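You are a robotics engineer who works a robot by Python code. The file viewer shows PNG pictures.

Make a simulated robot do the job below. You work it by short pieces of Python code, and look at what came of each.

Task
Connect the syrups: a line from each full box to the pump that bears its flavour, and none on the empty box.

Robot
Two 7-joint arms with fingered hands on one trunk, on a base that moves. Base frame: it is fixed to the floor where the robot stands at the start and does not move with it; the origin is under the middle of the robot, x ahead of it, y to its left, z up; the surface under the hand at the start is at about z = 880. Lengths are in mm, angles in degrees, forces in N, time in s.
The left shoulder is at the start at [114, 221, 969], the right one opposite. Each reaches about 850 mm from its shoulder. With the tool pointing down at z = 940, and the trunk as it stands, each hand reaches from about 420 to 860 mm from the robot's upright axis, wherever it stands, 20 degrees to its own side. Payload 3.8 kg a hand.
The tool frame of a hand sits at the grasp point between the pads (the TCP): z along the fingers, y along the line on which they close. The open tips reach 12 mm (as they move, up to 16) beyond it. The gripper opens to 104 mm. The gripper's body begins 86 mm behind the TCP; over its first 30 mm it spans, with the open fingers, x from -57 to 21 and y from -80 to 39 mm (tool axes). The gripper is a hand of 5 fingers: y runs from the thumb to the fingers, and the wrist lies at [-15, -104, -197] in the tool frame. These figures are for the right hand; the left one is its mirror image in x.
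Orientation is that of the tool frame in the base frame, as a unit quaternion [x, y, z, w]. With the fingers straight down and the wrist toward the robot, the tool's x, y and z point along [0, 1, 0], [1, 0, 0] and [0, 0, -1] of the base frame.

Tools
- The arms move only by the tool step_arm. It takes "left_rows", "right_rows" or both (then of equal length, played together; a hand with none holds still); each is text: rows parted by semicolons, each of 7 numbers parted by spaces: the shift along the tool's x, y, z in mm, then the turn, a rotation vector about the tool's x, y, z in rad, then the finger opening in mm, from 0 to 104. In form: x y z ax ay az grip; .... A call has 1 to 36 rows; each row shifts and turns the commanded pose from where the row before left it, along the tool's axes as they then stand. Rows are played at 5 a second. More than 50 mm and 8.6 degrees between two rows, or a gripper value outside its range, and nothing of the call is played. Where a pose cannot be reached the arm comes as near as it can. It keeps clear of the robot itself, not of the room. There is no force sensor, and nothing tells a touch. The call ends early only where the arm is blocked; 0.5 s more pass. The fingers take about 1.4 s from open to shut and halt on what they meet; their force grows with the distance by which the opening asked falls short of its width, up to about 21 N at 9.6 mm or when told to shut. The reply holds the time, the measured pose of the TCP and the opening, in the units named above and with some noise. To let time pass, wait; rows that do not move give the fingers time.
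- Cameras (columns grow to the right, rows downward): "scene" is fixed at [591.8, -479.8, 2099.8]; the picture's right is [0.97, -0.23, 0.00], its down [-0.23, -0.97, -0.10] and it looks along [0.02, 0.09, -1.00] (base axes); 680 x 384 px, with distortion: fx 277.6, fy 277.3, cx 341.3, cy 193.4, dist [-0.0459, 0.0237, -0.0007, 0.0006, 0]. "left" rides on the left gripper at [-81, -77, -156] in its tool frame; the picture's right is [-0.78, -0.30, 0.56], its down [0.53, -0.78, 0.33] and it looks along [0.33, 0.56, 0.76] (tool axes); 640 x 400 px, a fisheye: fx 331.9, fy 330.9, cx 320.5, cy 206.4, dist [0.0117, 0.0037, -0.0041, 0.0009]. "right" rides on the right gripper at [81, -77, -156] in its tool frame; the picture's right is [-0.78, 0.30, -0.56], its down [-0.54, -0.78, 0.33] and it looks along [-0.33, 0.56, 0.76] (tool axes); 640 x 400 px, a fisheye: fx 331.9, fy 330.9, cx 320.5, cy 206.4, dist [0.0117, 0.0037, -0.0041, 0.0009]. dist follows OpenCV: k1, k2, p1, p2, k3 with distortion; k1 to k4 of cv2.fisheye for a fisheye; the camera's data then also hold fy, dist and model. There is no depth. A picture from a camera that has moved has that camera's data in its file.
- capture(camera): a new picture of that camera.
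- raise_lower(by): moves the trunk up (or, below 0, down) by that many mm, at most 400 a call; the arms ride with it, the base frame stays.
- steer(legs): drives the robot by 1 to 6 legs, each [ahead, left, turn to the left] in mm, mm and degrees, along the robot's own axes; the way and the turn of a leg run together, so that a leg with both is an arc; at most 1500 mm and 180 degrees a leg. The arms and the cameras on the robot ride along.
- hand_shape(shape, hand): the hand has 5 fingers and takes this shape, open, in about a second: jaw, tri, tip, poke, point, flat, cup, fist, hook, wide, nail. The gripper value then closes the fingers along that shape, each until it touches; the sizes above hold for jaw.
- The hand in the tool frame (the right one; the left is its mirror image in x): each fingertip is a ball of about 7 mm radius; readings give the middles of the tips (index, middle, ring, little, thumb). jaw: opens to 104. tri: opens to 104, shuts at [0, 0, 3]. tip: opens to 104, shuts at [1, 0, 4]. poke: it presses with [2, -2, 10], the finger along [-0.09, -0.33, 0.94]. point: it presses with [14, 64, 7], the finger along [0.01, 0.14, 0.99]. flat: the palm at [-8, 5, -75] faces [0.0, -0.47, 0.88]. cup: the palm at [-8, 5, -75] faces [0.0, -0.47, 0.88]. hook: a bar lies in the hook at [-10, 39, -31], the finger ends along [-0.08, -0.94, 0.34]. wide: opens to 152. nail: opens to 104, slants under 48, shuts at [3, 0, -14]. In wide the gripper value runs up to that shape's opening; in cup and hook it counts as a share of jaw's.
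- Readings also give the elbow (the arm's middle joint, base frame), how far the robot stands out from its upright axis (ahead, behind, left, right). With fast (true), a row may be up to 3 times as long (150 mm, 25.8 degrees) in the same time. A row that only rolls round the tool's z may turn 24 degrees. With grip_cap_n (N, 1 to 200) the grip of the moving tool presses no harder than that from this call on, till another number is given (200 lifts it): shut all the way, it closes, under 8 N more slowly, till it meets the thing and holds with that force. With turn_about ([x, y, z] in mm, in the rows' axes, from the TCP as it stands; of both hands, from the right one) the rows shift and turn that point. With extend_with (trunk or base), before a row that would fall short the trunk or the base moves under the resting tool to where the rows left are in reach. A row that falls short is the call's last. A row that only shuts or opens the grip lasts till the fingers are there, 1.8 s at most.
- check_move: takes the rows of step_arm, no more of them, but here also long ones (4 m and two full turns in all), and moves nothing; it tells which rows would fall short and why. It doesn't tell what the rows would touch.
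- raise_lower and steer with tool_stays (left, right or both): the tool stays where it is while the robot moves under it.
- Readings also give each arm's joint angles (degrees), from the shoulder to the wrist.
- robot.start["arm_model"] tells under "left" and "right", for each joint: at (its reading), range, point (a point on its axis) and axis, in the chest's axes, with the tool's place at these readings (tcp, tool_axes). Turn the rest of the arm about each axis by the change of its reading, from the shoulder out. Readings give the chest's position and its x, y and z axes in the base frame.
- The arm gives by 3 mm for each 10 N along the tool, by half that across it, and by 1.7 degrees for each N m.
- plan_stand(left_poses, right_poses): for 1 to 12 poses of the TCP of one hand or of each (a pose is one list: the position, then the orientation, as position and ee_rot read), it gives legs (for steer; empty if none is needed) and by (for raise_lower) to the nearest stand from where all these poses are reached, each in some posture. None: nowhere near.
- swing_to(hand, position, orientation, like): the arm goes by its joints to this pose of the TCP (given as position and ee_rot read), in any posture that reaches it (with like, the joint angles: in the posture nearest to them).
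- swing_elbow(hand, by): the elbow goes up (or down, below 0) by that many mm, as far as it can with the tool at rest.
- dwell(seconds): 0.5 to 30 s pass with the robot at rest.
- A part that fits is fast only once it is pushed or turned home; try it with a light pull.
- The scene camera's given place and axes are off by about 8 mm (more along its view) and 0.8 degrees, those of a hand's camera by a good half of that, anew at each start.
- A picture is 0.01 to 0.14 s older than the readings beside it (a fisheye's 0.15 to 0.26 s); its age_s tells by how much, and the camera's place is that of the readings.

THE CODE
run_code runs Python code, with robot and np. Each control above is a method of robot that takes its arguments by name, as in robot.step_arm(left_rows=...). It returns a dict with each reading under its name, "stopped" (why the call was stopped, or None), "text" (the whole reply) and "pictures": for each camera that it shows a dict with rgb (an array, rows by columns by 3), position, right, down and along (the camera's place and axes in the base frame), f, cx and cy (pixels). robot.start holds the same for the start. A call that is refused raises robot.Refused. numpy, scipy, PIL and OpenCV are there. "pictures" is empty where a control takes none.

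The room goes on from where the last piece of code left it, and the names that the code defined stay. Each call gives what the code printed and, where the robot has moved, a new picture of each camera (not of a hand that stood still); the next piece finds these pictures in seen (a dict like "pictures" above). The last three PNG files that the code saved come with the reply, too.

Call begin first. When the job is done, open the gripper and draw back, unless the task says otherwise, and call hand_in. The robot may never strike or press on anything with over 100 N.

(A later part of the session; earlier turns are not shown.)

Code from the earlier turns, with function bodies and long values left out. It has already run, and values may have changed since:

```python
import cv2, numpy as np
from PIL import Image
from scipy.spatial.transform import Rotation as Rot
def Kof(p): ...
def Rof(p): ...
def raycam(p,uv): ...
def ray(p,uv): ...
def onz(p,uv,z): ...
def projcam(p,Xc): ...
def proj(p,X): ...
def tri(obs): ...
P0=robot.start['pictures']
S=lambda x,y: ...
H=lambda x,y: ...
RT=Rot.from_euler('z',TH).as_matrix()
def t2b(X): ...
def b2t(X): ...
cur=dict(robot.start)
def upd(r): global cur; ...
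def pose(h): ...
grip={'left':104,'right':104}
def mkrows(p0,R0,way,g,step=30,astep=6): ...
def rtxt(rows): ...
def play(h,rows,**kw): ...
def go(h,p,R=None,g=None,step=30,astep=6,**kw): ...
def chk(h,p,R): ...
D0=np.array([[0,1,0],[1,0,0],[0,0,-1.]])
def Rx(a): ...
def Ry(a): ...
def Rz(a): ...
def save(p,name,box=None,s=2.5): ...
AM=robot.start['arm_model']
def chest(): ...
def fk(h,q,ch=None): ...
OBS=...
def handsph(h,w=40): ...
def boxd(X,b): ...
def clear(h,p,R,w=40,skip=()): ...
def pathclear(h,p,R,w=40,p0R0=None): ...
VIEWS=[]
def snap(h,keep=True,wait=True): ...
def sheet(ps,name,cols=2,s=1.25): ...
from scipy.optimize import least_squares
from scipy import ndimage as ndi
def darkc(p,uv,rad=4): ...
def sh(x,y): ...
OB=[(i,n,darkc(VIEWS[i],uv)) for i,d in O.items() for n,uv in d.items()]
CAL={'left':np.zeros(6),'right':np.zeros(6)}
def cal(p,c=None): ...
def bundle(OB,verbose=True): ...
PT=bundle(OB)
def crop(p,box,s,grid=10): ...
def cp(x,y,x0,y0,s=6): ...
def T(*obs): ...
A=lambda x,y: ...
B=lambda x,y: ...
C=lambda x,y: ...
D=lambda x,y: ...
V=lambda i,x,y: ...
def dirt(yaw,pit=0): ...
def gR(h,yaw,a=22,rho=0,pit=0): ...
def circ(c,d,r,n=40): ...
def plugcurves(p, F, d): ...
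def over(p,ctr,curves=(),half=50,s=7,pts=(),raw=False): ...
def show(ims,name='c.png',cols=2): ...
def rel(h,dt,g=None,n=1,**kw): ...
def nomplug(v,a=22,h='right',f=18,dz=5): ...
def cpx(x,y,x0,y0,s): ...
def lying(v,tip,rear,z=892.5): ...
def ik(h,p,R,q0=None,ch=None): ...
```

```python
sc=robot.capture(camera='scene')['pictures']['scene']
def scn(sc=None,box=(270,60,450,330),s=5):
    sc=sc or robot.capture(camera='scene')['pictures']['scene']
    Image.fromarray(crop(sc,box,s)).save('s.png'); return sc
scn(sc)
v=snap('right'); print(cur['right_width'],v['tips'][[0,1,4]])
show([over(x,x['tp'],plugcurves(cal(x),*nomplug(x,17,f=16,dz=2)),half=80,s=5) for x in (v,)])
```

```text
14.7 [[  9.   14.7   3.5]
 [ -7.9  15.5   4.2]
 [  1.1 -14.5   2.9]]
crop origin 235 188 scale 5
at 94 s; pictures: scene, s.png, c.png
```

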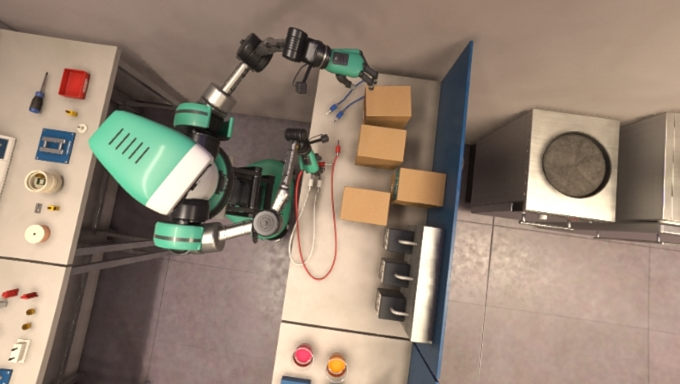

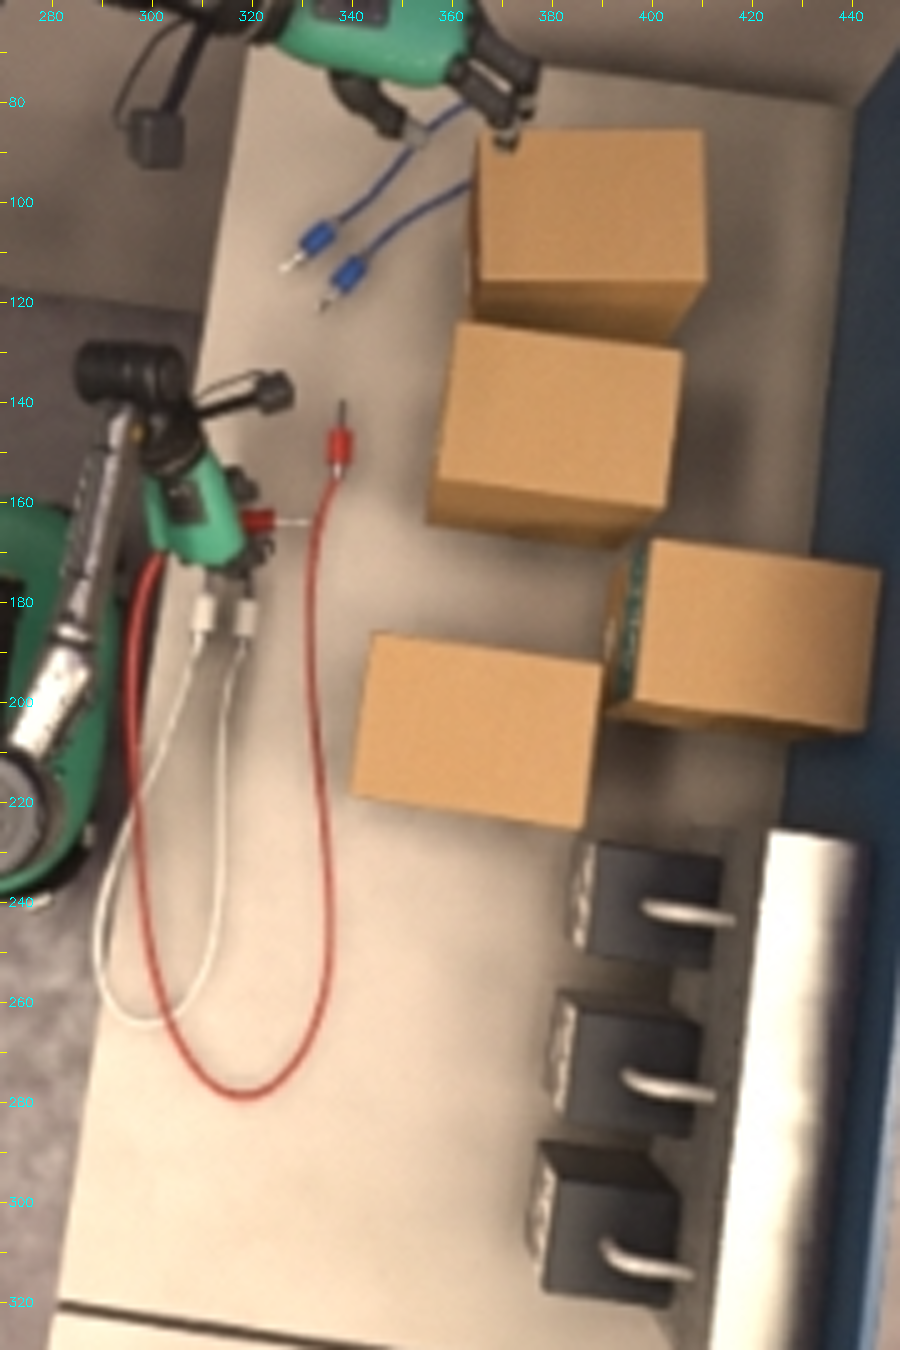

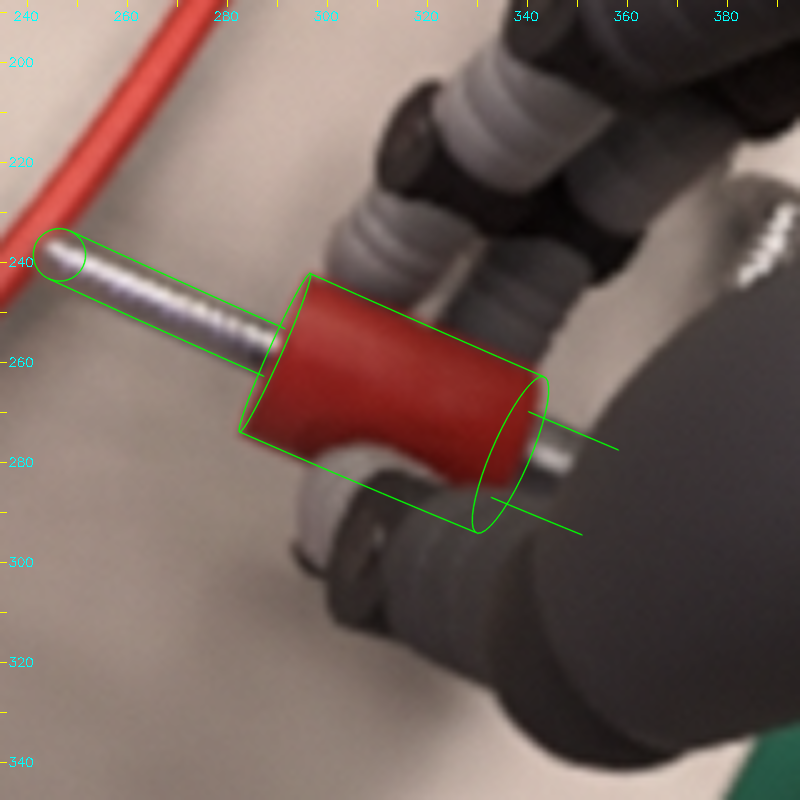

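```python
CAMT={'left':(np.array([-81.6,-76.9,-155.6]),np.array([[-.7769,-.2955,.5562],[.5343,-.778,.3306],[.3340,.5550,.7617]]).T)}
M_=np.diag([-1,1,1.]); CAMT['right']=(M_@CAMT['left'][0],M_@CAMT['left'][1]@M_)
def camat(h,p,R):
    c,Rc=CAMT[h]; q=dict(P0[h]); q['position']=p+R@c; q['right'],q['down'],q['along']=(R@Rc).T; q['cam']=h; return q
def armsph(h,q,ch=None):
    p,R,pts=fk(h,q,ch); s=handsph(h,30); X=p+s[:,:3]@R.T; r=list(s[:,3]); X=list(X)
    for a,b,rr in [(pts[1],pts[3],50),(pts[3],pts[5],40)]:
        for t in np.linspace(0,1,7): X.append(a+(b-a)*t); r.append(rr)
    return np.array(X),np.array(r)
def armgap(h,q,qo=None):
    o='left' if h=='right' else 'right'
    A,ra=armsph(h,q);B,rb=armsph(o,cur[o+'_joint angles'] if qo is None else qo)
    return (np.linalg.norm(A[:,None]-B[None],axis=2)-ra[:,None]-rb[None]).min()
def armclear(h,q,skip=()):
    A,ra=armsph(h,q); X=b2t(A)
    return min((round((boxd(X,b)-ra).min(),1),n) for n,b in OBS.items() if n not in skip)
def planview(h,tgt,camp,n=60,seed=0,minc=35):
    rng=np.random.default_rng(seed); tgt=t2b(tgt); camp=t2b(camp); out=[]; c,Rc=CAMT[h]; p0,R0=pose(h)
    w=(tgt-camp)/np.linalg.norm(tgt-camp)
    for i in range(n*20):
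        x,y=rng.uniform(380,580),rng.uniform(60,330)
        if h=='right': x=640-x
        dt=Rc@raycam(P0[h],(x,y))[0]
        R=Rot.from_rotvec(w*rng.uniform(-np.pi,np.pi)).as_matrix()@Rot.align_vectors([w],[dt])[0].as_matrix()
        p=camp-R@c
        if clear(h,p,R)[0][0]<minc: continue
        ang=np.degrees(Rot.from_matrix(R0.T@R).magnitude())
        out.append((ang,p,R,(x,y)))
    out.sort(key=lambda a:a[0]); res=[]
    for ang,p,R,px in out[:n]:
        q,e,el=ik(h,p,R)
        if e>0.5 or el[1]>390: continue
        g=armgap(h,q); ac=armclear(h,q)
        if g<minc or ac[0]<minc: continue
        res.append(dict(ang=ang,p=p,R=R,px=np.round(px),q=q,gap=g,ac=ac,el=el))
        if len(res)>=3: break
    for r in res: print('ang %.0f'%r['ang'],b2t(r['p']),r['px'],r['q'].round(),'gap %.0f'%r['gap'],r['ac'],r['el'])
    return res
go('right',t2b([630,-30,1020]),gR('right',15,17,30),step=15,astep=4)
tip=b2t(pose('right')[0])+46*dirt(15)
for cpos in [(600,200,1090),(640,230,1120),(570,200,1030)]:
    print(cpos); planview('left',tip,cpos)
```

```text
right at(t) [ 630.15  -31.79 1021.6 ] err [ 0.15 -1.79  1.6 ] ang 0.09 w 14.6 q [106.9, 7.1, -83.8, 87.5, 82.2, -99.5, 164.4]
(600, 200, 1090)
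ang 78 [637.08  62.09 961.98] [384. 133.] [ 43.  61. -36.  87. 140. -64. -15.] gap 70 (np.float64(39.1), 'empty') [ 295.84  324.75 1024.48]
ang 79 [626.16  64.8  956.5 ] [385. 116.] [ 52.  67. -50.  88. 147. -62. -15.] gap 74 (np.float64(37.2), 'table') [ 294.18  336.66 1053.21]
ang 81 [650.18  58.74 970.37] [423. 189.] [ 47.  72. -50.  96. 156. -44.  -8.] gap 75 (np.float64(35.7), 'empty') [ 270.22  347.91 1063.45]
(640, 230, 1120)
ang 75 [636.11 131.42 955.53] [459.  92.] [ 67.  66. -59.  77. 134. -77.  -3.] gap 132 (np.float64(35.5), 'table') [ 317.34  333.49 1078.19]
ang 78 [633.03 123.19 960.86] [461. 114.] [ 68.  69. -62.  80. 138. -73.   3.] gap 123 (np.float64(35.9), 'table') [ 306.23  340.02 1084.6 ]
ang 80 [ 798.09  122.83 1137.54] [576.  80.] [ 63.  35.  -6.  68. 110. -74. -90.] gap 138 (np.float64(39.1), 'empty') [ 400.86  245.18 1022.85]
(570, 200, 1030)
ang 89 [ 708.49   97.88 1114.72] [548. 304.] [ 79.  68. -84.  83.  39.  68.  44.] gap 120 (np.float64(39.9), 'empty') [ 317.37  337.02 1095.99]
ang 89 [ 710.59  137.59 1144.55] [578.  84.] [ 86.  83. -86. 101.  42.  49.  -1.] gap 129 (np.float64(58.5), 'empty') [ 249.89  362.76 1126.64]
ang 90 [ 699.64   74.44 1094.9 ] [494. 268.] [ 41.  13.  20.  84. 114. -86. -81.] gap 90 (np.float64(43.6), 'empty') [364.15 154.58 915.1 ]
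at 96 s; pictures: scene, right
```

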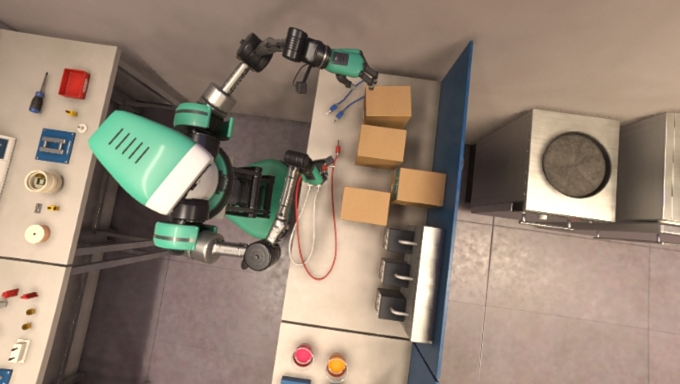

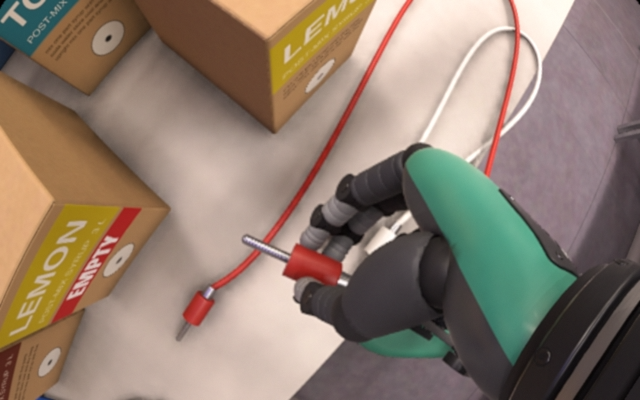

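```python
def interp(p0,R0,p1,R1,t): return p0+(p1-p0)*t,R0@Rot.from_rotvec(Rot.from_matrix(R0.T@R1).as_rotvec()*t).as_matrix()
def sim(h,way,n=8,skip=()):
    p0,R0=pose(h); q=np.array(cur[h+'_joint angles'])
    for p1,R1 in way:
        me=0;mg=1e9;mc=(1e9,'');mv=-1e9
        for t in np.linspace(0,1,n+1)[1:]:
            p,R=interp(p0,R0,p1,R1,t); q,e,el=ik(h,p,R,q); me=max(me,e);mg=min(mg,armgap(h,q));mc=min(mc,armclear(h,q,skip));mv=max(mv,el[1])
        print('to',b2t(p1),'ikerr %.1f gap %.0f'%(me,mg),mc,'elbow vmax %.0f'%mv,'q',q.round()); p0,R0=p1,R1
def gosafe(h,p,R,seg=80,aseg=20,**kw):
    p0,R0=pose(h); n=int(np.ceil(max(np.linalg.norm(p-p0)/seg,np.degrees(Rot.from_matrix(R0.T@R).magnitude())/aseg,1)))
    for t in np.linspace(0,1,n+1)[1:]:
        pa,Ra=pose(h); pp,RR=interp(p0,R0,p,R,t)
        r=play(h,mkrows(pa,Ra,[(pp,RR)],grip[h],kw.get('step',30),kw.get('astep',6)))
        ev=b2t(cur['left_elbow'])[1]
        if r['stopped'] or ev>405: print('halt, elbow',ev); return False
    print(h,'at',b2t(pose(h)[0]),'err',b2t(pose(h)[0]-p),'elbow',b2t(cur[h+'_elbow']),'q',cur[h+'_joint angles'],'w',cur[h+'_width']); return True
res=planview('left',tip,(640,230,1120))
pv,Rv=res[0]['p']+[0,0,25],res[0]['R']; print(RT.T@Rv)
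way=[(t2b([640,150,1180]),interp(*pose('left'),pv,Rv,0.6)[1]),(pv,Rv)]
sim('left',way)
```

```text
ang 75 [636.11 131.42 955.53] [459.  92.] [ 67.  66. -59.  77. 134. -77.  -3.] gap 132 (np.float64(35.5), 'table') [ 317.34  333.49 1078.19]
ang 78 [633.03 123.19 960.86] [461. 114.] [ 68.  69. -62.  80. 138. -73.   3.] gap 123 (np.float64(35.9), 'table') [ 306.23  340.02 1084.6 ]
ang 80 [ 798.09  122.83 1137.54] [576.  80.] [ 63.  35.  -6.  68. 110. -74. -90.] gap 138 (np.float64(39.1), 'empty') [ 400.86  245.18 1022.85]
[[ 0.1   0.86 -0.5 ]
 [ 0.55 -0.46 -0.69]
 [-0.83 -0.21 -0.52]]
to [ 640.  150. 1180.] ikerr 0.0 gap 148 (np.float64(84.3), 'wall') elbow vmax 348 q [ 99.  72. -56.  91. 113. -82.  23.]
to [636.11 131.42 980.53] ikerr 0.0 gap 117 (np.float64(39.2), 'empty') elbow vmax 351 q [ 74.  67. -64.  78. 136. -78.  -1.]
at 96 s; pictures: none, as the robot has not moved
```

```python
ok=all(gosafe('left',*w) for w in way)
vl=snap('left'); vr=snap('right')
Fn,dn=nomplug(vr,17,f=16,dz=2)
save(vl,'l.png',s=2)
show([over(x,Fn+8*dn,plugcurves(cal(x),Fn,dn),half=55,s=7) for x in (vl,vr)])
```

```text
left at [ 640.51  150.22 1180.6 ] err [0.51 0.22 0.6 ] elbow [ 297.84  350.31 1150.1 ] q [95.3, 72.2, -52.3, 92.1, 111.7, -82.0, 23.3] w 39.2
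left at [636.92 132.77 980.  ] err [ 0.81  1.35 -0.53] elbow [ 315.71  335.85 1090.4 ] q [72.0, 67.1, -61.2, 77.7, 135.0, -78.4, -0.1] w 39.2
crop origin 405 72 scale 7
crop origin 223 200 scale 7
at 104 s; pictures: scene, left, l.png, c.png
```

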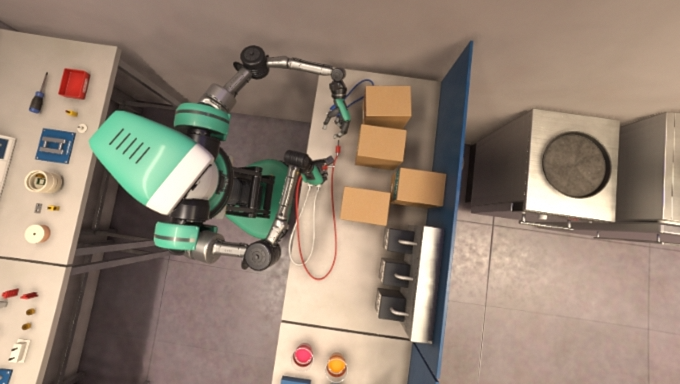

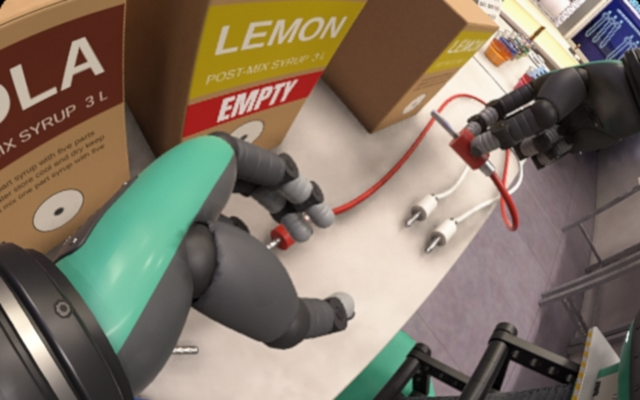

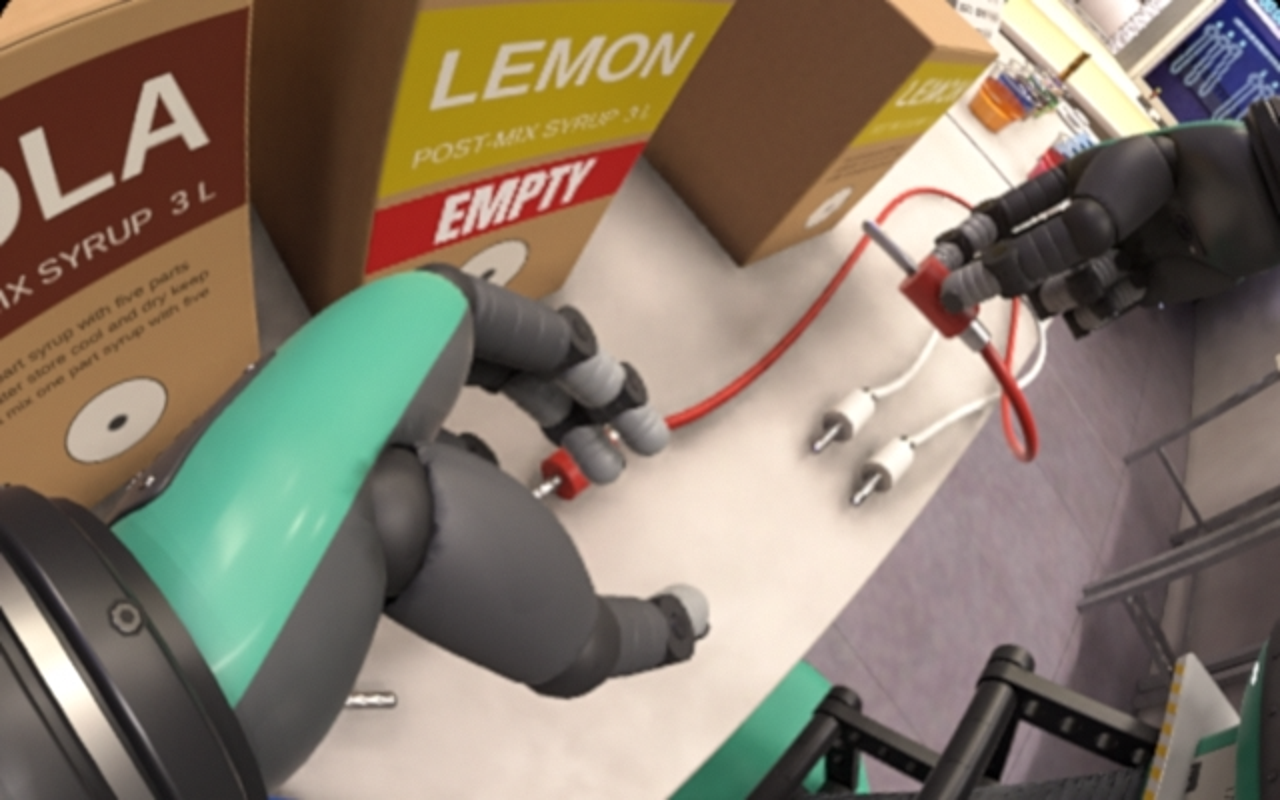

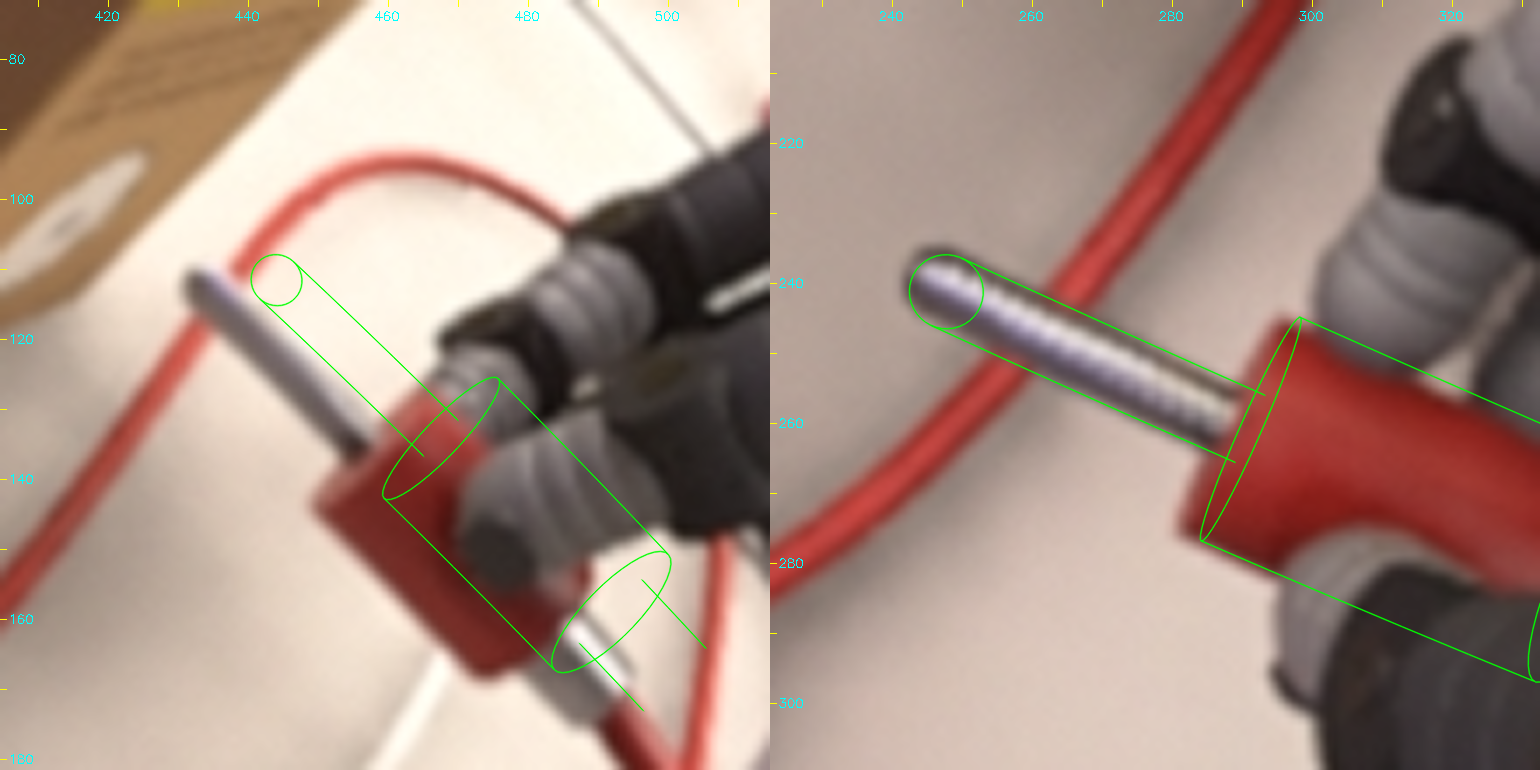

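```python
def autoobs(i,names=None,tol=7):
    p=VIEWS[i]; q=cal(p); out=[]
    g=ndi.gaussian_filter(p['rgb'].astype(float).mean(2),0.7)
    for n,X in PT.items():
        if names and n not in names: continue
        uv=proj(q,X)[0]
        if not(15<uv[0]<625 and 12<uv[1]<388): continue
        w=(X-q['position']);dist=np.linalg.norm(w); nrm=t2b(dirt(6.5 if n=='bc' else -1))
        if w@nrm/dist<0.3: continue
        x,y=np.round(uv).astype(int); W=g[y-tol:y+tol+1,x-tol:x+tol+1]-ndi.gaussian_filter(g,3)[y-tol:y+tol+1,x-tol:x+tol+1]
        j,k=np.unravel_index(W.argmin(),W.shape)
        try: c=darkc(p,(x+k-tol,y+j-tol))
        except Exception: continue
        ring=proj(q,circ(X,nrm,12 if n[0]=='b' else 9,16))-uv+c
        vals=ndi.map_coordinates(g,ring[:,::-1].T,order=1); v0=ndi.map_coordinates(g,c[::-1,None],order=1)[0]
        if vals.std()/vals.mean()<0.07 and v0<0.75*vals.mean(): out.append((i,n,c))
    return out
OB=[o for o in OB if not(o[0]==4 and o[1]=='bt')]
for i in range(15,len(VIEWS)):
    o=autoobs(i); OB+=o; print(i,VIEWS[i]['cam'],[(n,(c-proj(cal(VIEWS[i]),PT[n])[0]).round(1).tolist()) for _,n,c in o])
```

```text
15 right [('bc', [0.6, 1.1]), ('be', [0.8, 0.8]), ('bt', [0.7, 0.8])]
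16 right [('bc', [0.2, -0.5]), ('be', [0.2, -1.2]), ('bt', [0.4, -0.4])]
17 right [('bc', [0.9, 0.2]), ('be', [0.9, -0.1]), ('bt', [0.7, 0.4])]
18 right [('bc', [1.6, 0.2]), ('be', [0.9, -0.4]), ('bt', [0.3, 0.2])]
19 right [('bc', [0.9, 1.2]), ('be', [0.0, 0.4]), ('bt', [-0.2, 0.6])]
20 right [('bc', [-0.3, -1.3]), ('be', [-0.6, -2.4]), ('bt', [-0.3, -1.3])]
21 right [('be', [-1.0, 0.3]), ('bt', [-0.7, 0.6])]
22 right [('bc', [-1.2, 0.3]), ('be', [-1.6, -0.4]), ('bt', [-0.9, 0.1])]
23 right [('bc', [0.3, 0.6]), ('be', [0.2, 0.4])]
24 right [('be', [0.6, 1.5]), ('bl', [0.5, 1.7])]
25 left [('bc', [-1.2, -0.6])]
26 right [('bc', [2.0, 0.3]), ('bt', [3.3, 1.8])]
at 104 s; pictures: none, as the robot has not moved
```

```python
from scipy.sparse import lil_matrix
_cal0=cal
def cal(p,c=None,e=None):
    c=CAL[p['cam']] if c is None else c
    if e is None: e=p.get('e',np.zeros(6))
    c=c+e
    R=Rof(p); q=dict(p); q['position']=p['position']+R@c[:3]; R2=R@Rot.from_rotvec(np.radians(c[3:])).as_matrix()
    q['right'],q['down'],q['along']=R2.T; return q
def bundle(OB,sp=0.8,sr=0.1,verbose=False):
    names=sorted({n for _,n,_ in OB}); ids=sorted({o[0] for o in OB})
    X0=np.array([tri([(cal(VIEWS[i]),uv) for i,m,uv in OB if m==n])[0] for n in names]); N=len(names)
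    grp={i:([names.index(n) for j,n,_ in OB if j==i],np.array([uv for j,n,uv in OB if j==i])) for i in ids}
    sg=np.array([sp]*3+[sr]*3); RR={i:Rof(VIEWS[i]) for i in ids}
    def res(x):
        c={'left':x[:6],'right':x[6:12]};X=x[12:12+3*N].reshape(-1,3);E=x[12+3*N:].reshape(-1,6); r=[]
        for k,i in enumerate(ids):
            p=VIEWS[i]; cc=c[p['cam']]+E[k]; Xc=((X[grp[i][0]]-p['position'])@RR[i]-cc[:3])@Rot.from_rotvec(np.radians(cc[3:])).as_matrix()
            r.append(((projcam(p,Xc)-grp[i][1])/0.25).ravel())
        return np.r_[np.concatenate(r),x[:12]/np.array([3,3,3,.4,.4,.4]*2),(E/sg).ravel()]
    s=least_squares(res,np.r_[CAL['left'],CAL['right'],X0.ravel(),np.zeros(6*len(ids))],loss='soft_l1',f_scale=2)
    r=s.fun[:2*len(OB)]*0.25; E=s.x[12+3*N:].reshape(-1,6)
    sd=np.sqrt(np.diag(np.linalg.inv(s.jac.T@s.jac)))
    print('rms px %.2f max %.2f'%(np.sqrt((r**2).mean()),np.abs(r).max()),'E rms',np.sqrt((E**2).mean(0)),'\ncal',s.x[:12],'\nsd ',sd[:12])
    CAL['left'],CAL['right']=s.x[:6],s.x[6:12]
    for k,i in enumerate(ids):
        VIEWS[i]['e']=E[k]
        if verbose: print(i,E[k])
    return dict(zip(names,s.x[12:12+3*N].reshape(-1,3)))
OB+=[(25,'bl',np.array(cpx(65,222,405,72,7))),(25,'be',darkc(VIEWS[25],(244,137))),(26,'be',darkc(VIEWS[26],(119,260))),(26,'bl',darkc(VIEWS[26],(320,74)))]
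PT=bundle(OB,verbose=True)
for n,X in PT.items(): print(n,b2t(X))
def intool(v,X): return v['tR'].T@(X-v['tp'])
for nm,a,b in [('tip',(208,291),(940-770,284)),('front',(375,447),(1232-770,424))]:
    X,e=tri([(cal(vl),cpx(*a,405,72,7)),(cal(vr),cpx(*b,223,200,7))]); print(nm,intool(vr,X),e)
print(vr['tips'],proj(cal(vl),vr['tp']+vr['tips'][[0,4]]@vr['tR'].T),cpx(505,530,405,72,7))
```

```text
rms px 0.44 max 3.47 E rms [0.54 0.55 0.42 0.05 0.05 0.08] 
cal [ 1.7   5.42  5.26 -0.24 -0.15 -0.31  0.86  1.95  2.99  0.28 -0.31 -0.12] 
sd  [0.84 0.89 0.67 0.09 0.11 0.08 0.7  0.73 0.69 0.1  0.08 0.08]
0 [-0.3  -0.23 -0.16  0.01  0.01 -0.02]
1 [-0.58 -0.03  0.33  0.05 -0.02  0.06]
2 [-0.54  0.74 -0.12 -0.05 -0.02  0.05]
3 [ 0.31 -0.2   0.35 -0.    0.04  0.07]
4 [ 0.12  0.26 -0.01 -0.02  0.02  0.02]
5 [ 0.41 -0.09  0.11 -0.06  0.06 -0.06]
6 [ 0.38  0.13  0.03 -0.02  0.05  0.02]
7 [ 0.98 -0.58 -0.47  0.04  0.06  0.04]
8 [-0.8   0.16  0.05 -0.02 -0.06 -0.01]
9 [-1.27 -0.34 -0.51  0.12 -0.11 -0.07]
10 [ 0.29  0.42 -0.28 -0.03  0.01 -0.05]
11 [-0.37  0.97  0.17 -0.12 -0.01 -0.04]
12 [ 0.03  0.21  0.45 -0.05  0.02  0.03]
13 [-0.16 -0.18 -0.09  0.05  0.   -0.04]
14 [ 0.26  0.18 -0.13 -0.    0.02 -0.11]
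15 [-0.24 -0.77  0.43  0.03 -0.04  0.04]
16 [-0.01  0.13  0.69 -0.03 -0.02  0.01]
17 [-0.5  -0.53  0.58  0.01 -0.02 -0.03]
18 [-0.68  0.07 -0.42  0.01 -0.02 -0.03]
19 [-0.03 -0.25 -0.74  0.04 -0.02  0.02]
20 [ 0.29  1.04  0.38 -0.07  0.02  0.04]
21 [ 0.2  -0.61 -0.44  0.06  0.05 -0.01]
22 [ 0.89 -0.13  0.08  0.01  0.08  0.01]
23 [ 0.02  0.08  0.21 -0.02  0.01  0.  ]
24 [-0.24 -1.2   0.97  0.11  0.01 -0.06]
25 [ 0.92  0.09 -0.11  0.02 -0.11 -0.11]
26 [ 0.76  1.37 -0.8  -0.03 -0.07  0.34]
bc [763.39 245.19 923.95]
be [756.06  87.12 923.81]
bl [ 722.73 -160.31  923.27]
bt [923.69 -62.24 923.76]
pc [ 915.57 -536.91  924.8 ]
pl [ 917.92 -277.39  925.29]
pt [ 916.95 -407.05  924.93]
tip [39.56 -0.47 21.38] [array([0.7, 0.8]), array([-1.2, -0.8])]
front [14.11 -1.35 13.37] [array([0.8, 0.7]), array([-1.2, -0.8])]
[[  9.1  13.    3.1]
 [ -9.1  14.7   3.5]
 [-25.5  -3.5 -65.9]
 [-37.7  -5.4 -70.9]
 [  0.8 -13.9   1.6]] [[468.92 133.61]
 [482.02 145.39]] (476.7142857142857, 147.28571428571428)
at 104 s; pictures: none, as the robot has not moved
```

```python
ZT=881.; OBS['table']=(530,1100,-2000,460,840,ZT)
for k in ('cola','empty','tonic','lemon'): OBS[k]=OBS[k][:5]+(1071,)
LPARK=(t2b([700,190,1250]),way[0][1])
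gosafe('left',t2b([620,150,1080]),interp(*way[0],*way[1],0.5)[1]); snap('left')
gosafe('left',*way[0]); snap('left')
gosafe('left',*LPARK)
sim('right',[(t2b([615,30,1000]),gR('right',60,17,0)),(t2b([612,76,930]),gR('right',95,17,0))])
go('right',t2b([615,30,1000]),gR('right',60,17,0),step=15,astep=4,grip_cap_n=12); snap('right')
go('right',t2b([612,76,930]),gR('right',95,17,0),step=15,astep=4); print(cur['right_fingertips'])
```

```text
left at [ 620.08  149.87 1079.7 ] err [ 0.08 -0.13 -0.3 ] elbow [ 274.08  356.39 1131.3 ] q [83.0, 77.8, -58.2, 91.8, 128.0, -76.2, 11.6] w 39.2
left at [ 638.19  150.4  1180.2 ] err [-1.81  0.4   0.2 ] elbow [ 300.96  345.82 1154.2 ] q [95.4, 72.1, -52.4, 92.1, 111.8, -82.2, 23.0] w 39.2
left at [ 700.14  188.53 1249.3 ] err [ 0.14 -1.47 -0.7 ] elbow [ 374.9   296.34 1194.6 ] q [109.1, 53.2, -52.7, 59.4, 102.9, -95.9, 13.3] w 39.2
to [ 615.   30. 1000.] ikerr 0.0 gap 127 (np.float64(63.8), 'lemon') elbow vmax -308 q [114.  -5. -96.  89.  67. -92. 130.]
to [612.  76. 930.] ikerr 0.0 gap 139 (np.float64(34.5), 'table') elbow vmax -311 q [ 107.   -1. -102.   90.   58.  -64.  105.]
right at(t) [614.07  28.24 998.9 ] err [-0.93 -1.76 -1.1 ] ang 0.12 w 0.1 q [110.8, -4.8, -94.2, 89.0, 63.3, -94.2, 129.5]
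right at(t) [612.62  77.49 929.4 ] err [ 0.62  1.49 -0.6 ] ang 0.22 w 0.1 q [101.3, -0.6, -96.3, 89.8, 53.9, -69.0, 101.6]
[[9.6, 6.0, 3.6], [-9.1, 1.1, 3.0], [-25.2, -3.5, -64.5], [-36.4, -4.6, -70.4], [1.4, -0.1, 1.8]]
at 118 s; pictures: scene, right, left
```

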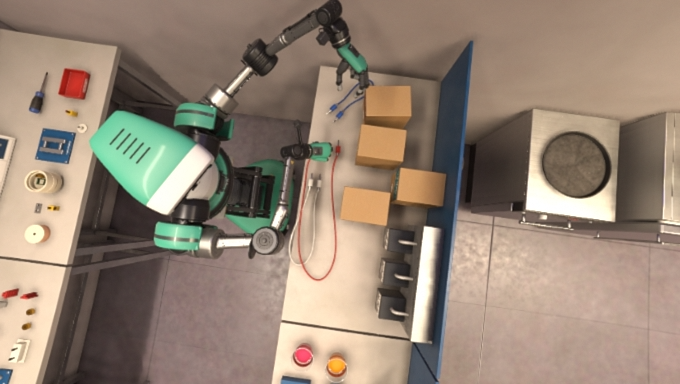

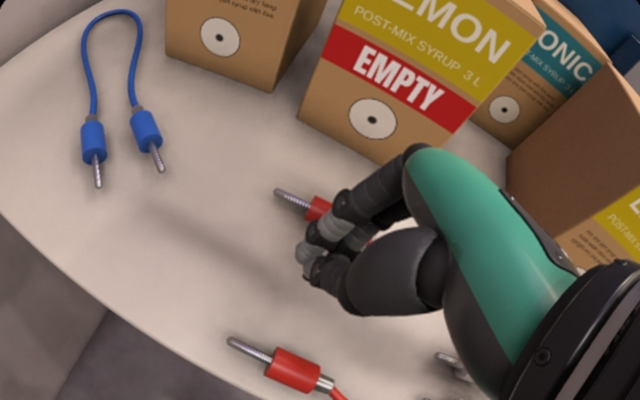

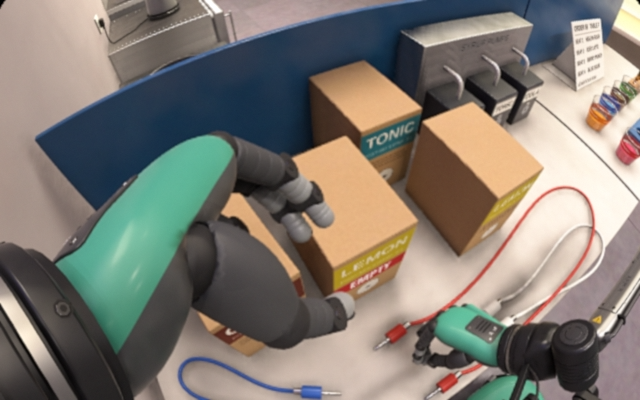

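```python
play('right',[[0,0,0,0,0,0,34]])
v=snap('right'); snap('left')
sheet(VIEWS[27:31],'l.png',s=1.1)
for i in range(27,len(VIEWS)):
    o=autoobs(i); OB+=o; print(i,VIEWS[i]['cam'],[(n,(c-proj(cal(VIEWS[i]),PT[n])[0]).round(1).tolist()) for _,n,c in o])
PT=bundle(OB)
for n,X in PT.items(): print(n,b2t(X))
show([over(v,(285,350),half=70,s=6)])
```

```text
27 left []
28 left [('be', [-0.5, 0.7])]
29 right [('bc', [-0.7, 1.1]), ('be', [-0.8, 0.9]), ('bt', [-0.4, 0.4])]
30 right [('bc', [-0.5, -0.5]), ('be', [-0.4, -0.3]), ('bt', [-0.3, -0.0])]
31 left []
rms px 0.42 max 3.53 E rms [0.52 0.54 0.4  0.05 0.05 0.08] 
cal [ 1.61  5.5   5.34 -0.23 -0.14 -0.31  0.72  1.79  3.04  0.27 -0.3  -0.12] 
sd  [0.82 0.86 0.65 0.09 0.11 0.08 0.66 0.69 0.66 0.1  0.08 0.07]
bc [763.37 245.35 923.93]
be [756.09  87.3  923.76]
bl [ 722.76 -160.14  923.22]
bt [923.72 -62.1  923.71]
pc [ 915.68 -536.84  924.73]
pl [ 918.09 -277.29  925.2 ]
pt [ 917.07 -406.96  924.87]
crop origin 215 260 scale 6
at 122 s; pictures: scene, right, l.png, c.png
```

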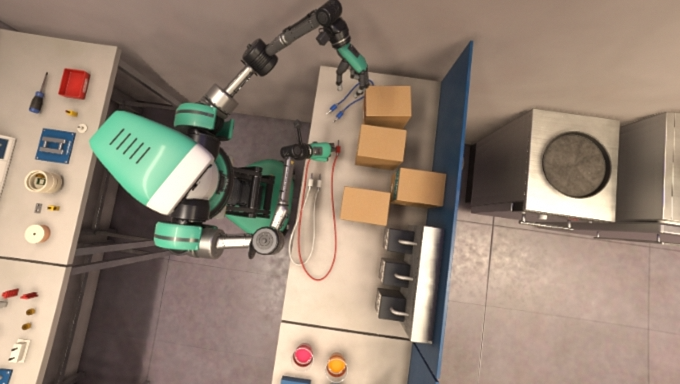

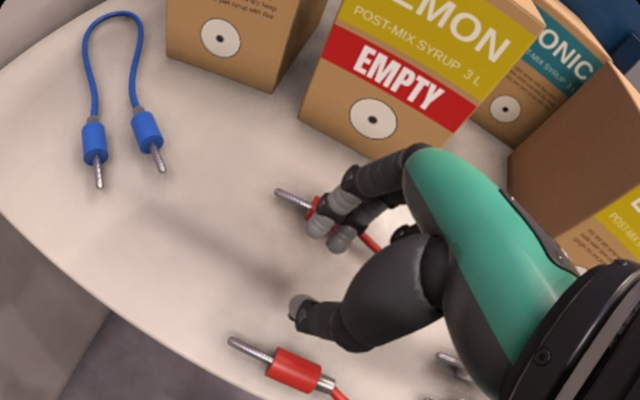

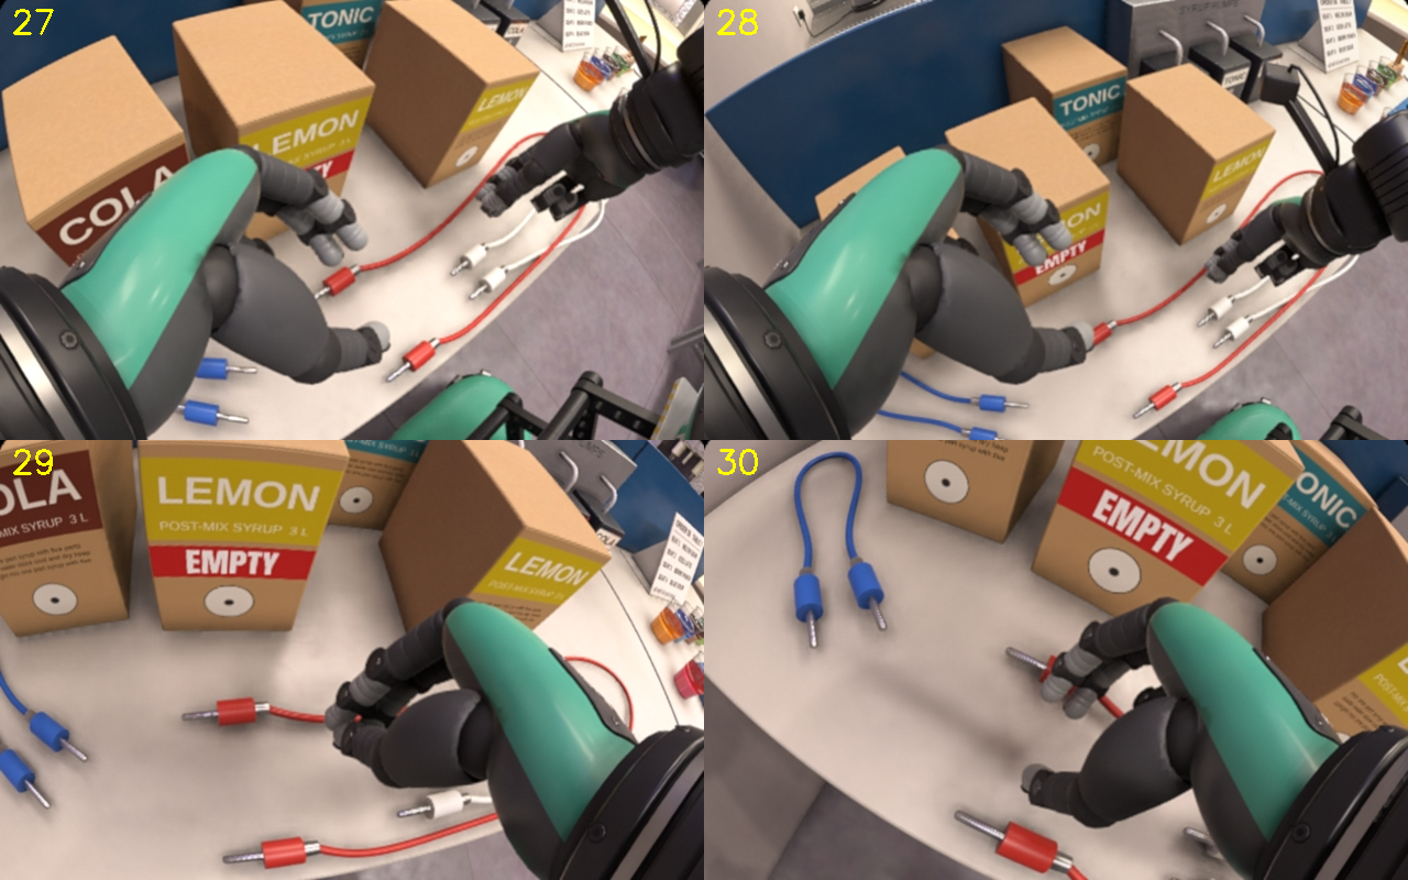

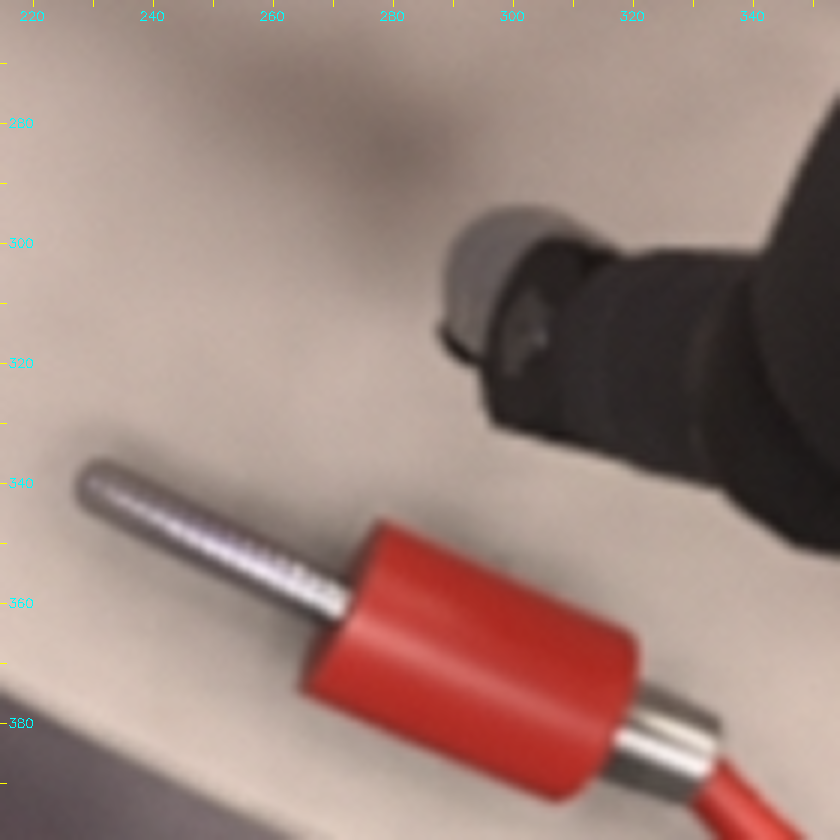

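```python
F,yaw=lying(v,cpx(103,488,215,260,6),cpx(597,718,215,260,6),z=891); print(F,yaw)
Rg=gR('right',yaw,a=14,rho=-7); pg=F-17.5*dirt(yaw); pg[2]=925
print(chk('right',t2b(pg),Rg))
go('right',t2b(pg),Rg,step=15,astep=4); pg[2]=899
go('right',t2b(pg),Rg,step=8)
def tipsz(h='right'):
    p,R=pose(h); return (p+np.array(cur[h+'_fingertips'])@R.T)[[0,1,4],2]
for i in range(6):
    rel('right',[0,0,-2]); print('   cmd',899-2*(i+1),tipsz(),np.array(cur['right_fingertips'])[[0,1,4]].ravel())
```

```text
len 56.299933554663916
[557.46  75.49 891.  ] 90.84374036053957
every row is in reach
right fingertips at the last pose, as now bent (base frame): [[567.0, -145.0, 927.0], [560.0, -161.0, 923.0], [516.0, -177.0, 973.0], [510.0, -187.0, 976.0], [518.0, -137.0, 920.0]]
right at(t) [557.42  58.34 925.6 ] err [-0.3   0.34  0.6 ] ang 0.44 w 32.4 q [103.3, -1.5, -99.8, 103.5, 46.1, -81.5, 116.0]
right at(t) [557.63  56.38 899.1 ] err [-0.09 -1.61  0.1 ] ang 0.30 w 32.4 q [98.2, -1.4, -100.6, 102.8, 41.1, -82.0, 116.4]
right at(t) [557.61  56.16 897.1 ] moved [-0.02 -0.22 -2.  ] w 32.4
   cmd 897 [898.13 894.11 892.06] [  9.1  23.6   4.1  -9.1  22.8   3.6   0.2 -24.4   2.3]
right at(t) [558.03  56.75 896.5 ] moved [ 0.42  0.59 -0.6 ] w 32.4
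   cmd 895 [897.53 893.51 891.46] [  9.1  23.6   4.1  -9.1  22.8   3.6   0.2 -24.4   2.3]
right at(t) [558.11  57.1  893.5 ] moved [ 0.08  0.35 -3.  ] w 32.4
   cmd 893 [894.53 890.51 888.46] [  9.1  23.6   4.1  -9.1  22.8   3.6   0.2 -24.4   2.3]
right at(t) [557.52  56.12 892.7 ] moved [-0.59 -0.98 -0.8 ] w 32.8
   cmd 891 [893.7  889.67 886.23] [  9.1  23.6   4.1  -9.1  22.8   3.6  -0.4 -24.2   3.7]
right at(t) [557.26  56.24 892.3 ] moved [-0.26  0.12 -0.4 ] w 33.7
   cmd 889 [893.33 889.24 885.84] [  9.1  23.6   4.1  -9.1  22.8   3.6  -0.4 -24.2   3.7]
right at(t) [556.03  57.48 893.8 ] moved [-1.23  1.24  1.5 ] w 34.5
   cmd 887 [894.81 891.34 889.22] [  9.1  23.6   4.1  -8.8  23.1   3.    0.3 -23.2   2.1]
at 128 s; pictures: scene, right
```

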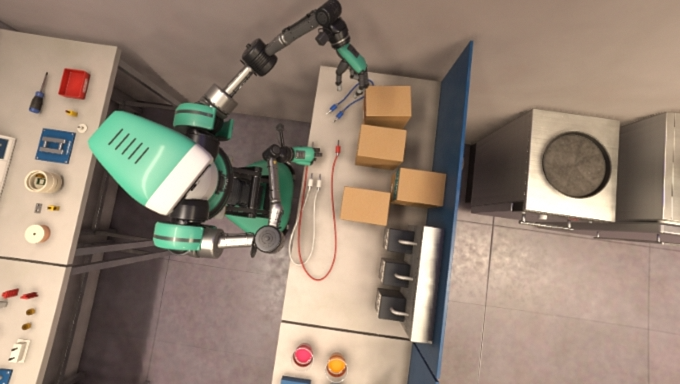

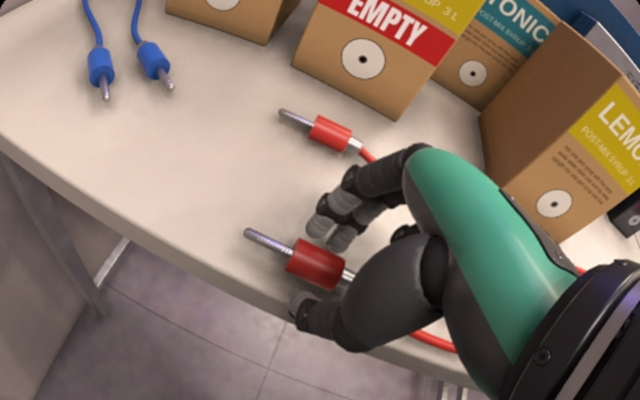

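```python
ZT=880.5
rel('right',[0,1,4.0])
play('right',[[0,0,0,0,0,0,23]])
play('right',[[0,0,0,0,0,0,0]],grip_cap_n=10)
v=snap('right',wait=False); print(cur['right_width'],v['tips'][[0,1,4]].ravel(),b2t(v['tp']),tipsz())
rel('right',[10,0,16],n=2)
v2=snap('right'); print(cur['right_width'],v2['tips'][[0,1,4]].ravel())
upd(robot.dwell(seconds=10)); v3=snap('right'); print(cur['right_width'],v3['tips'][[0,1,4]].ravel())
show([over(x,(295,260),half=60,s=5) for x in (v,v2,v3)],cols=3)
```

```text
right at(t) [559.31  58.42 894.2 ] moved [3.28 0.94 0.4 ] w 32.7
21.4 [  7.2  13.5   2.8  -8.5  13.2   2.2  -1.3 -20.    2.8] [554.27  57.88 893.3 ] [893.86 890.56 888.07]
right at(t) [568.17  58.5  908.6 ] moved [13.9   0.62 15.3 ] w 19.1
18.4 [  7.2  13.5   2.8  -8.7  14.5   3.2   0.4 -18.7   2.7]
19.4 [  8.   13.    3.1  -8.7  14.5   3.2   0.4 -18.7   2.7]
crop origin 235 200 scale 5
crop origin 235 200 scale 5
crop origin 235 200 scale 5
at 143 s; pictures: scene, right, c.png
```

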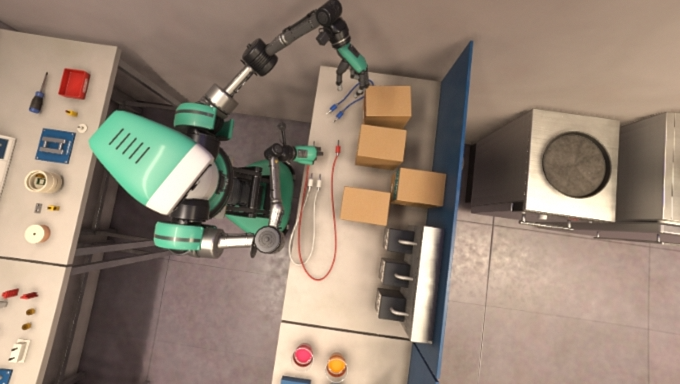

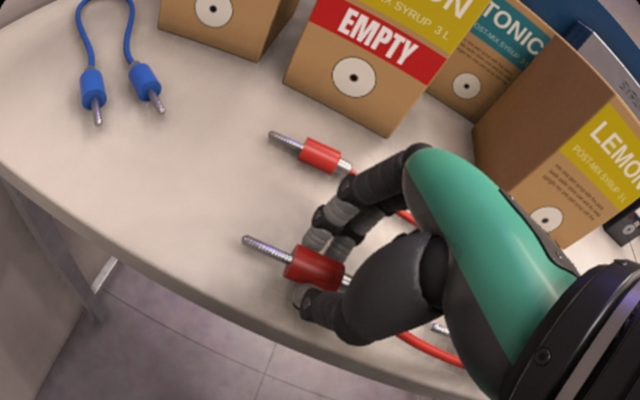

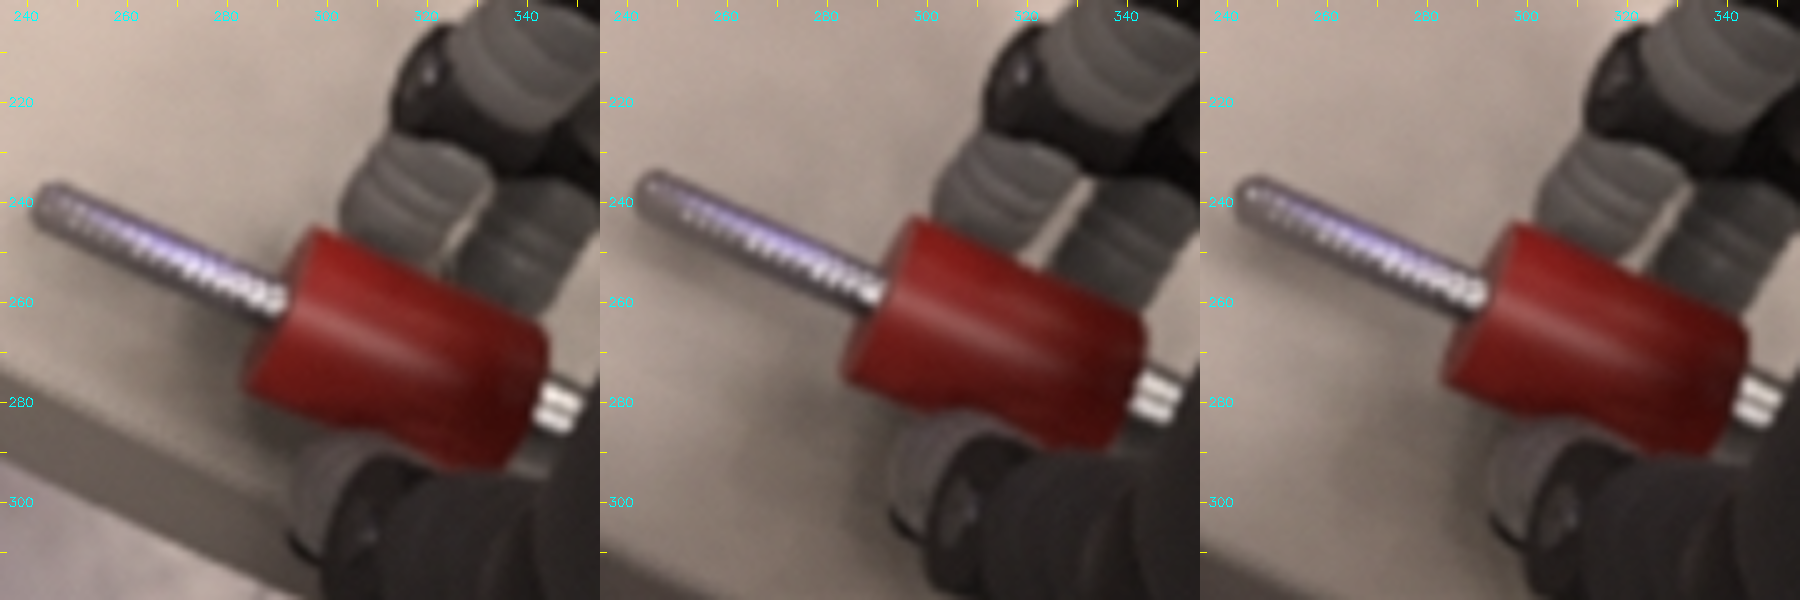

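```python
go('right',t2b([615,20,950]),gR('right',65,14,0),step=15,astep=4)
go('right',t2b([640,-20,975]),gR('right',15,14,25),step=15,astep=4)
tip=b2t(pose('right')[0])+44*dirt(15)
res=planview('left',tip,(625,225,1085),minc=30)
res2=planview('left',tip,(590,190,1060),minc=30)
print(np.array(cur['right_fingertips'])[[0,1,4]].ravel())
```

```text
right at(t) [613.92  19.4  948.1 ] err [-1.08 -0.6  -1.9 ] ang 0.57 w 19.4 q [98.1, -2.3, -90.1, 91.2, 50.9, -97.6, 121.8]
right at(t) [640.46 -19.58 975.3 ] err [0.46 0.42 0.3 ] ang 0.62 w 19.7 q [95.8, 0.3, -79.9, 79.5, 69.8, -105.6, 158.0]
ang 76 [550.16  71.94 996.93] [385.  70.] [ 72.  83. -80. 101. 159. -66.  37.] gap 65 (np.float64(38.2), 'table') [ 246.61  363.26 1120.87]
ang 79 [554.9   75.95 986.75] [433.  98.] [ 76.  86. -82. 105. 151. -62.  50.] gap 71 (np.float64(34.8), 'table') [ 233.59  366.09 1129.48]
ang 80 [549.51  74.29 993.51] [419.  81.] [ 75.  85. -82. 104. 154. -65.  47.] gap 71 (np.float64(38.5), 'table') [ 236.55  365.54 1127.75]
ang 95 [ 549.46   10.6  1005.62] [392.  71.] [  4.  86. -16. 120. 162. -42.  52.] gap 43 (np.float64(41.3), 'table') [ 212.15  367.32 1114.47]
ang 95 [533.28  19.71 992.42] [450.  71.] [ 76.  91. -87. 121. 155. -46.  64.] gap 67 (np.float64(37.6), 'table') [ 208.93  369.   1136.9 ]
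ang 96 [536.86  18.13 993.51] [444.  74.] [ 76.  91. -87. 121. 156. -45.  63.] gap 63 (np.float64(37.8), 'table') [ 209.66  368.94 1136.46]
[  8.   13.    3.1  -7.9  13.4   1.5   0.4 -18.7   2.7]
at 148 s; pictures: scene, right
```

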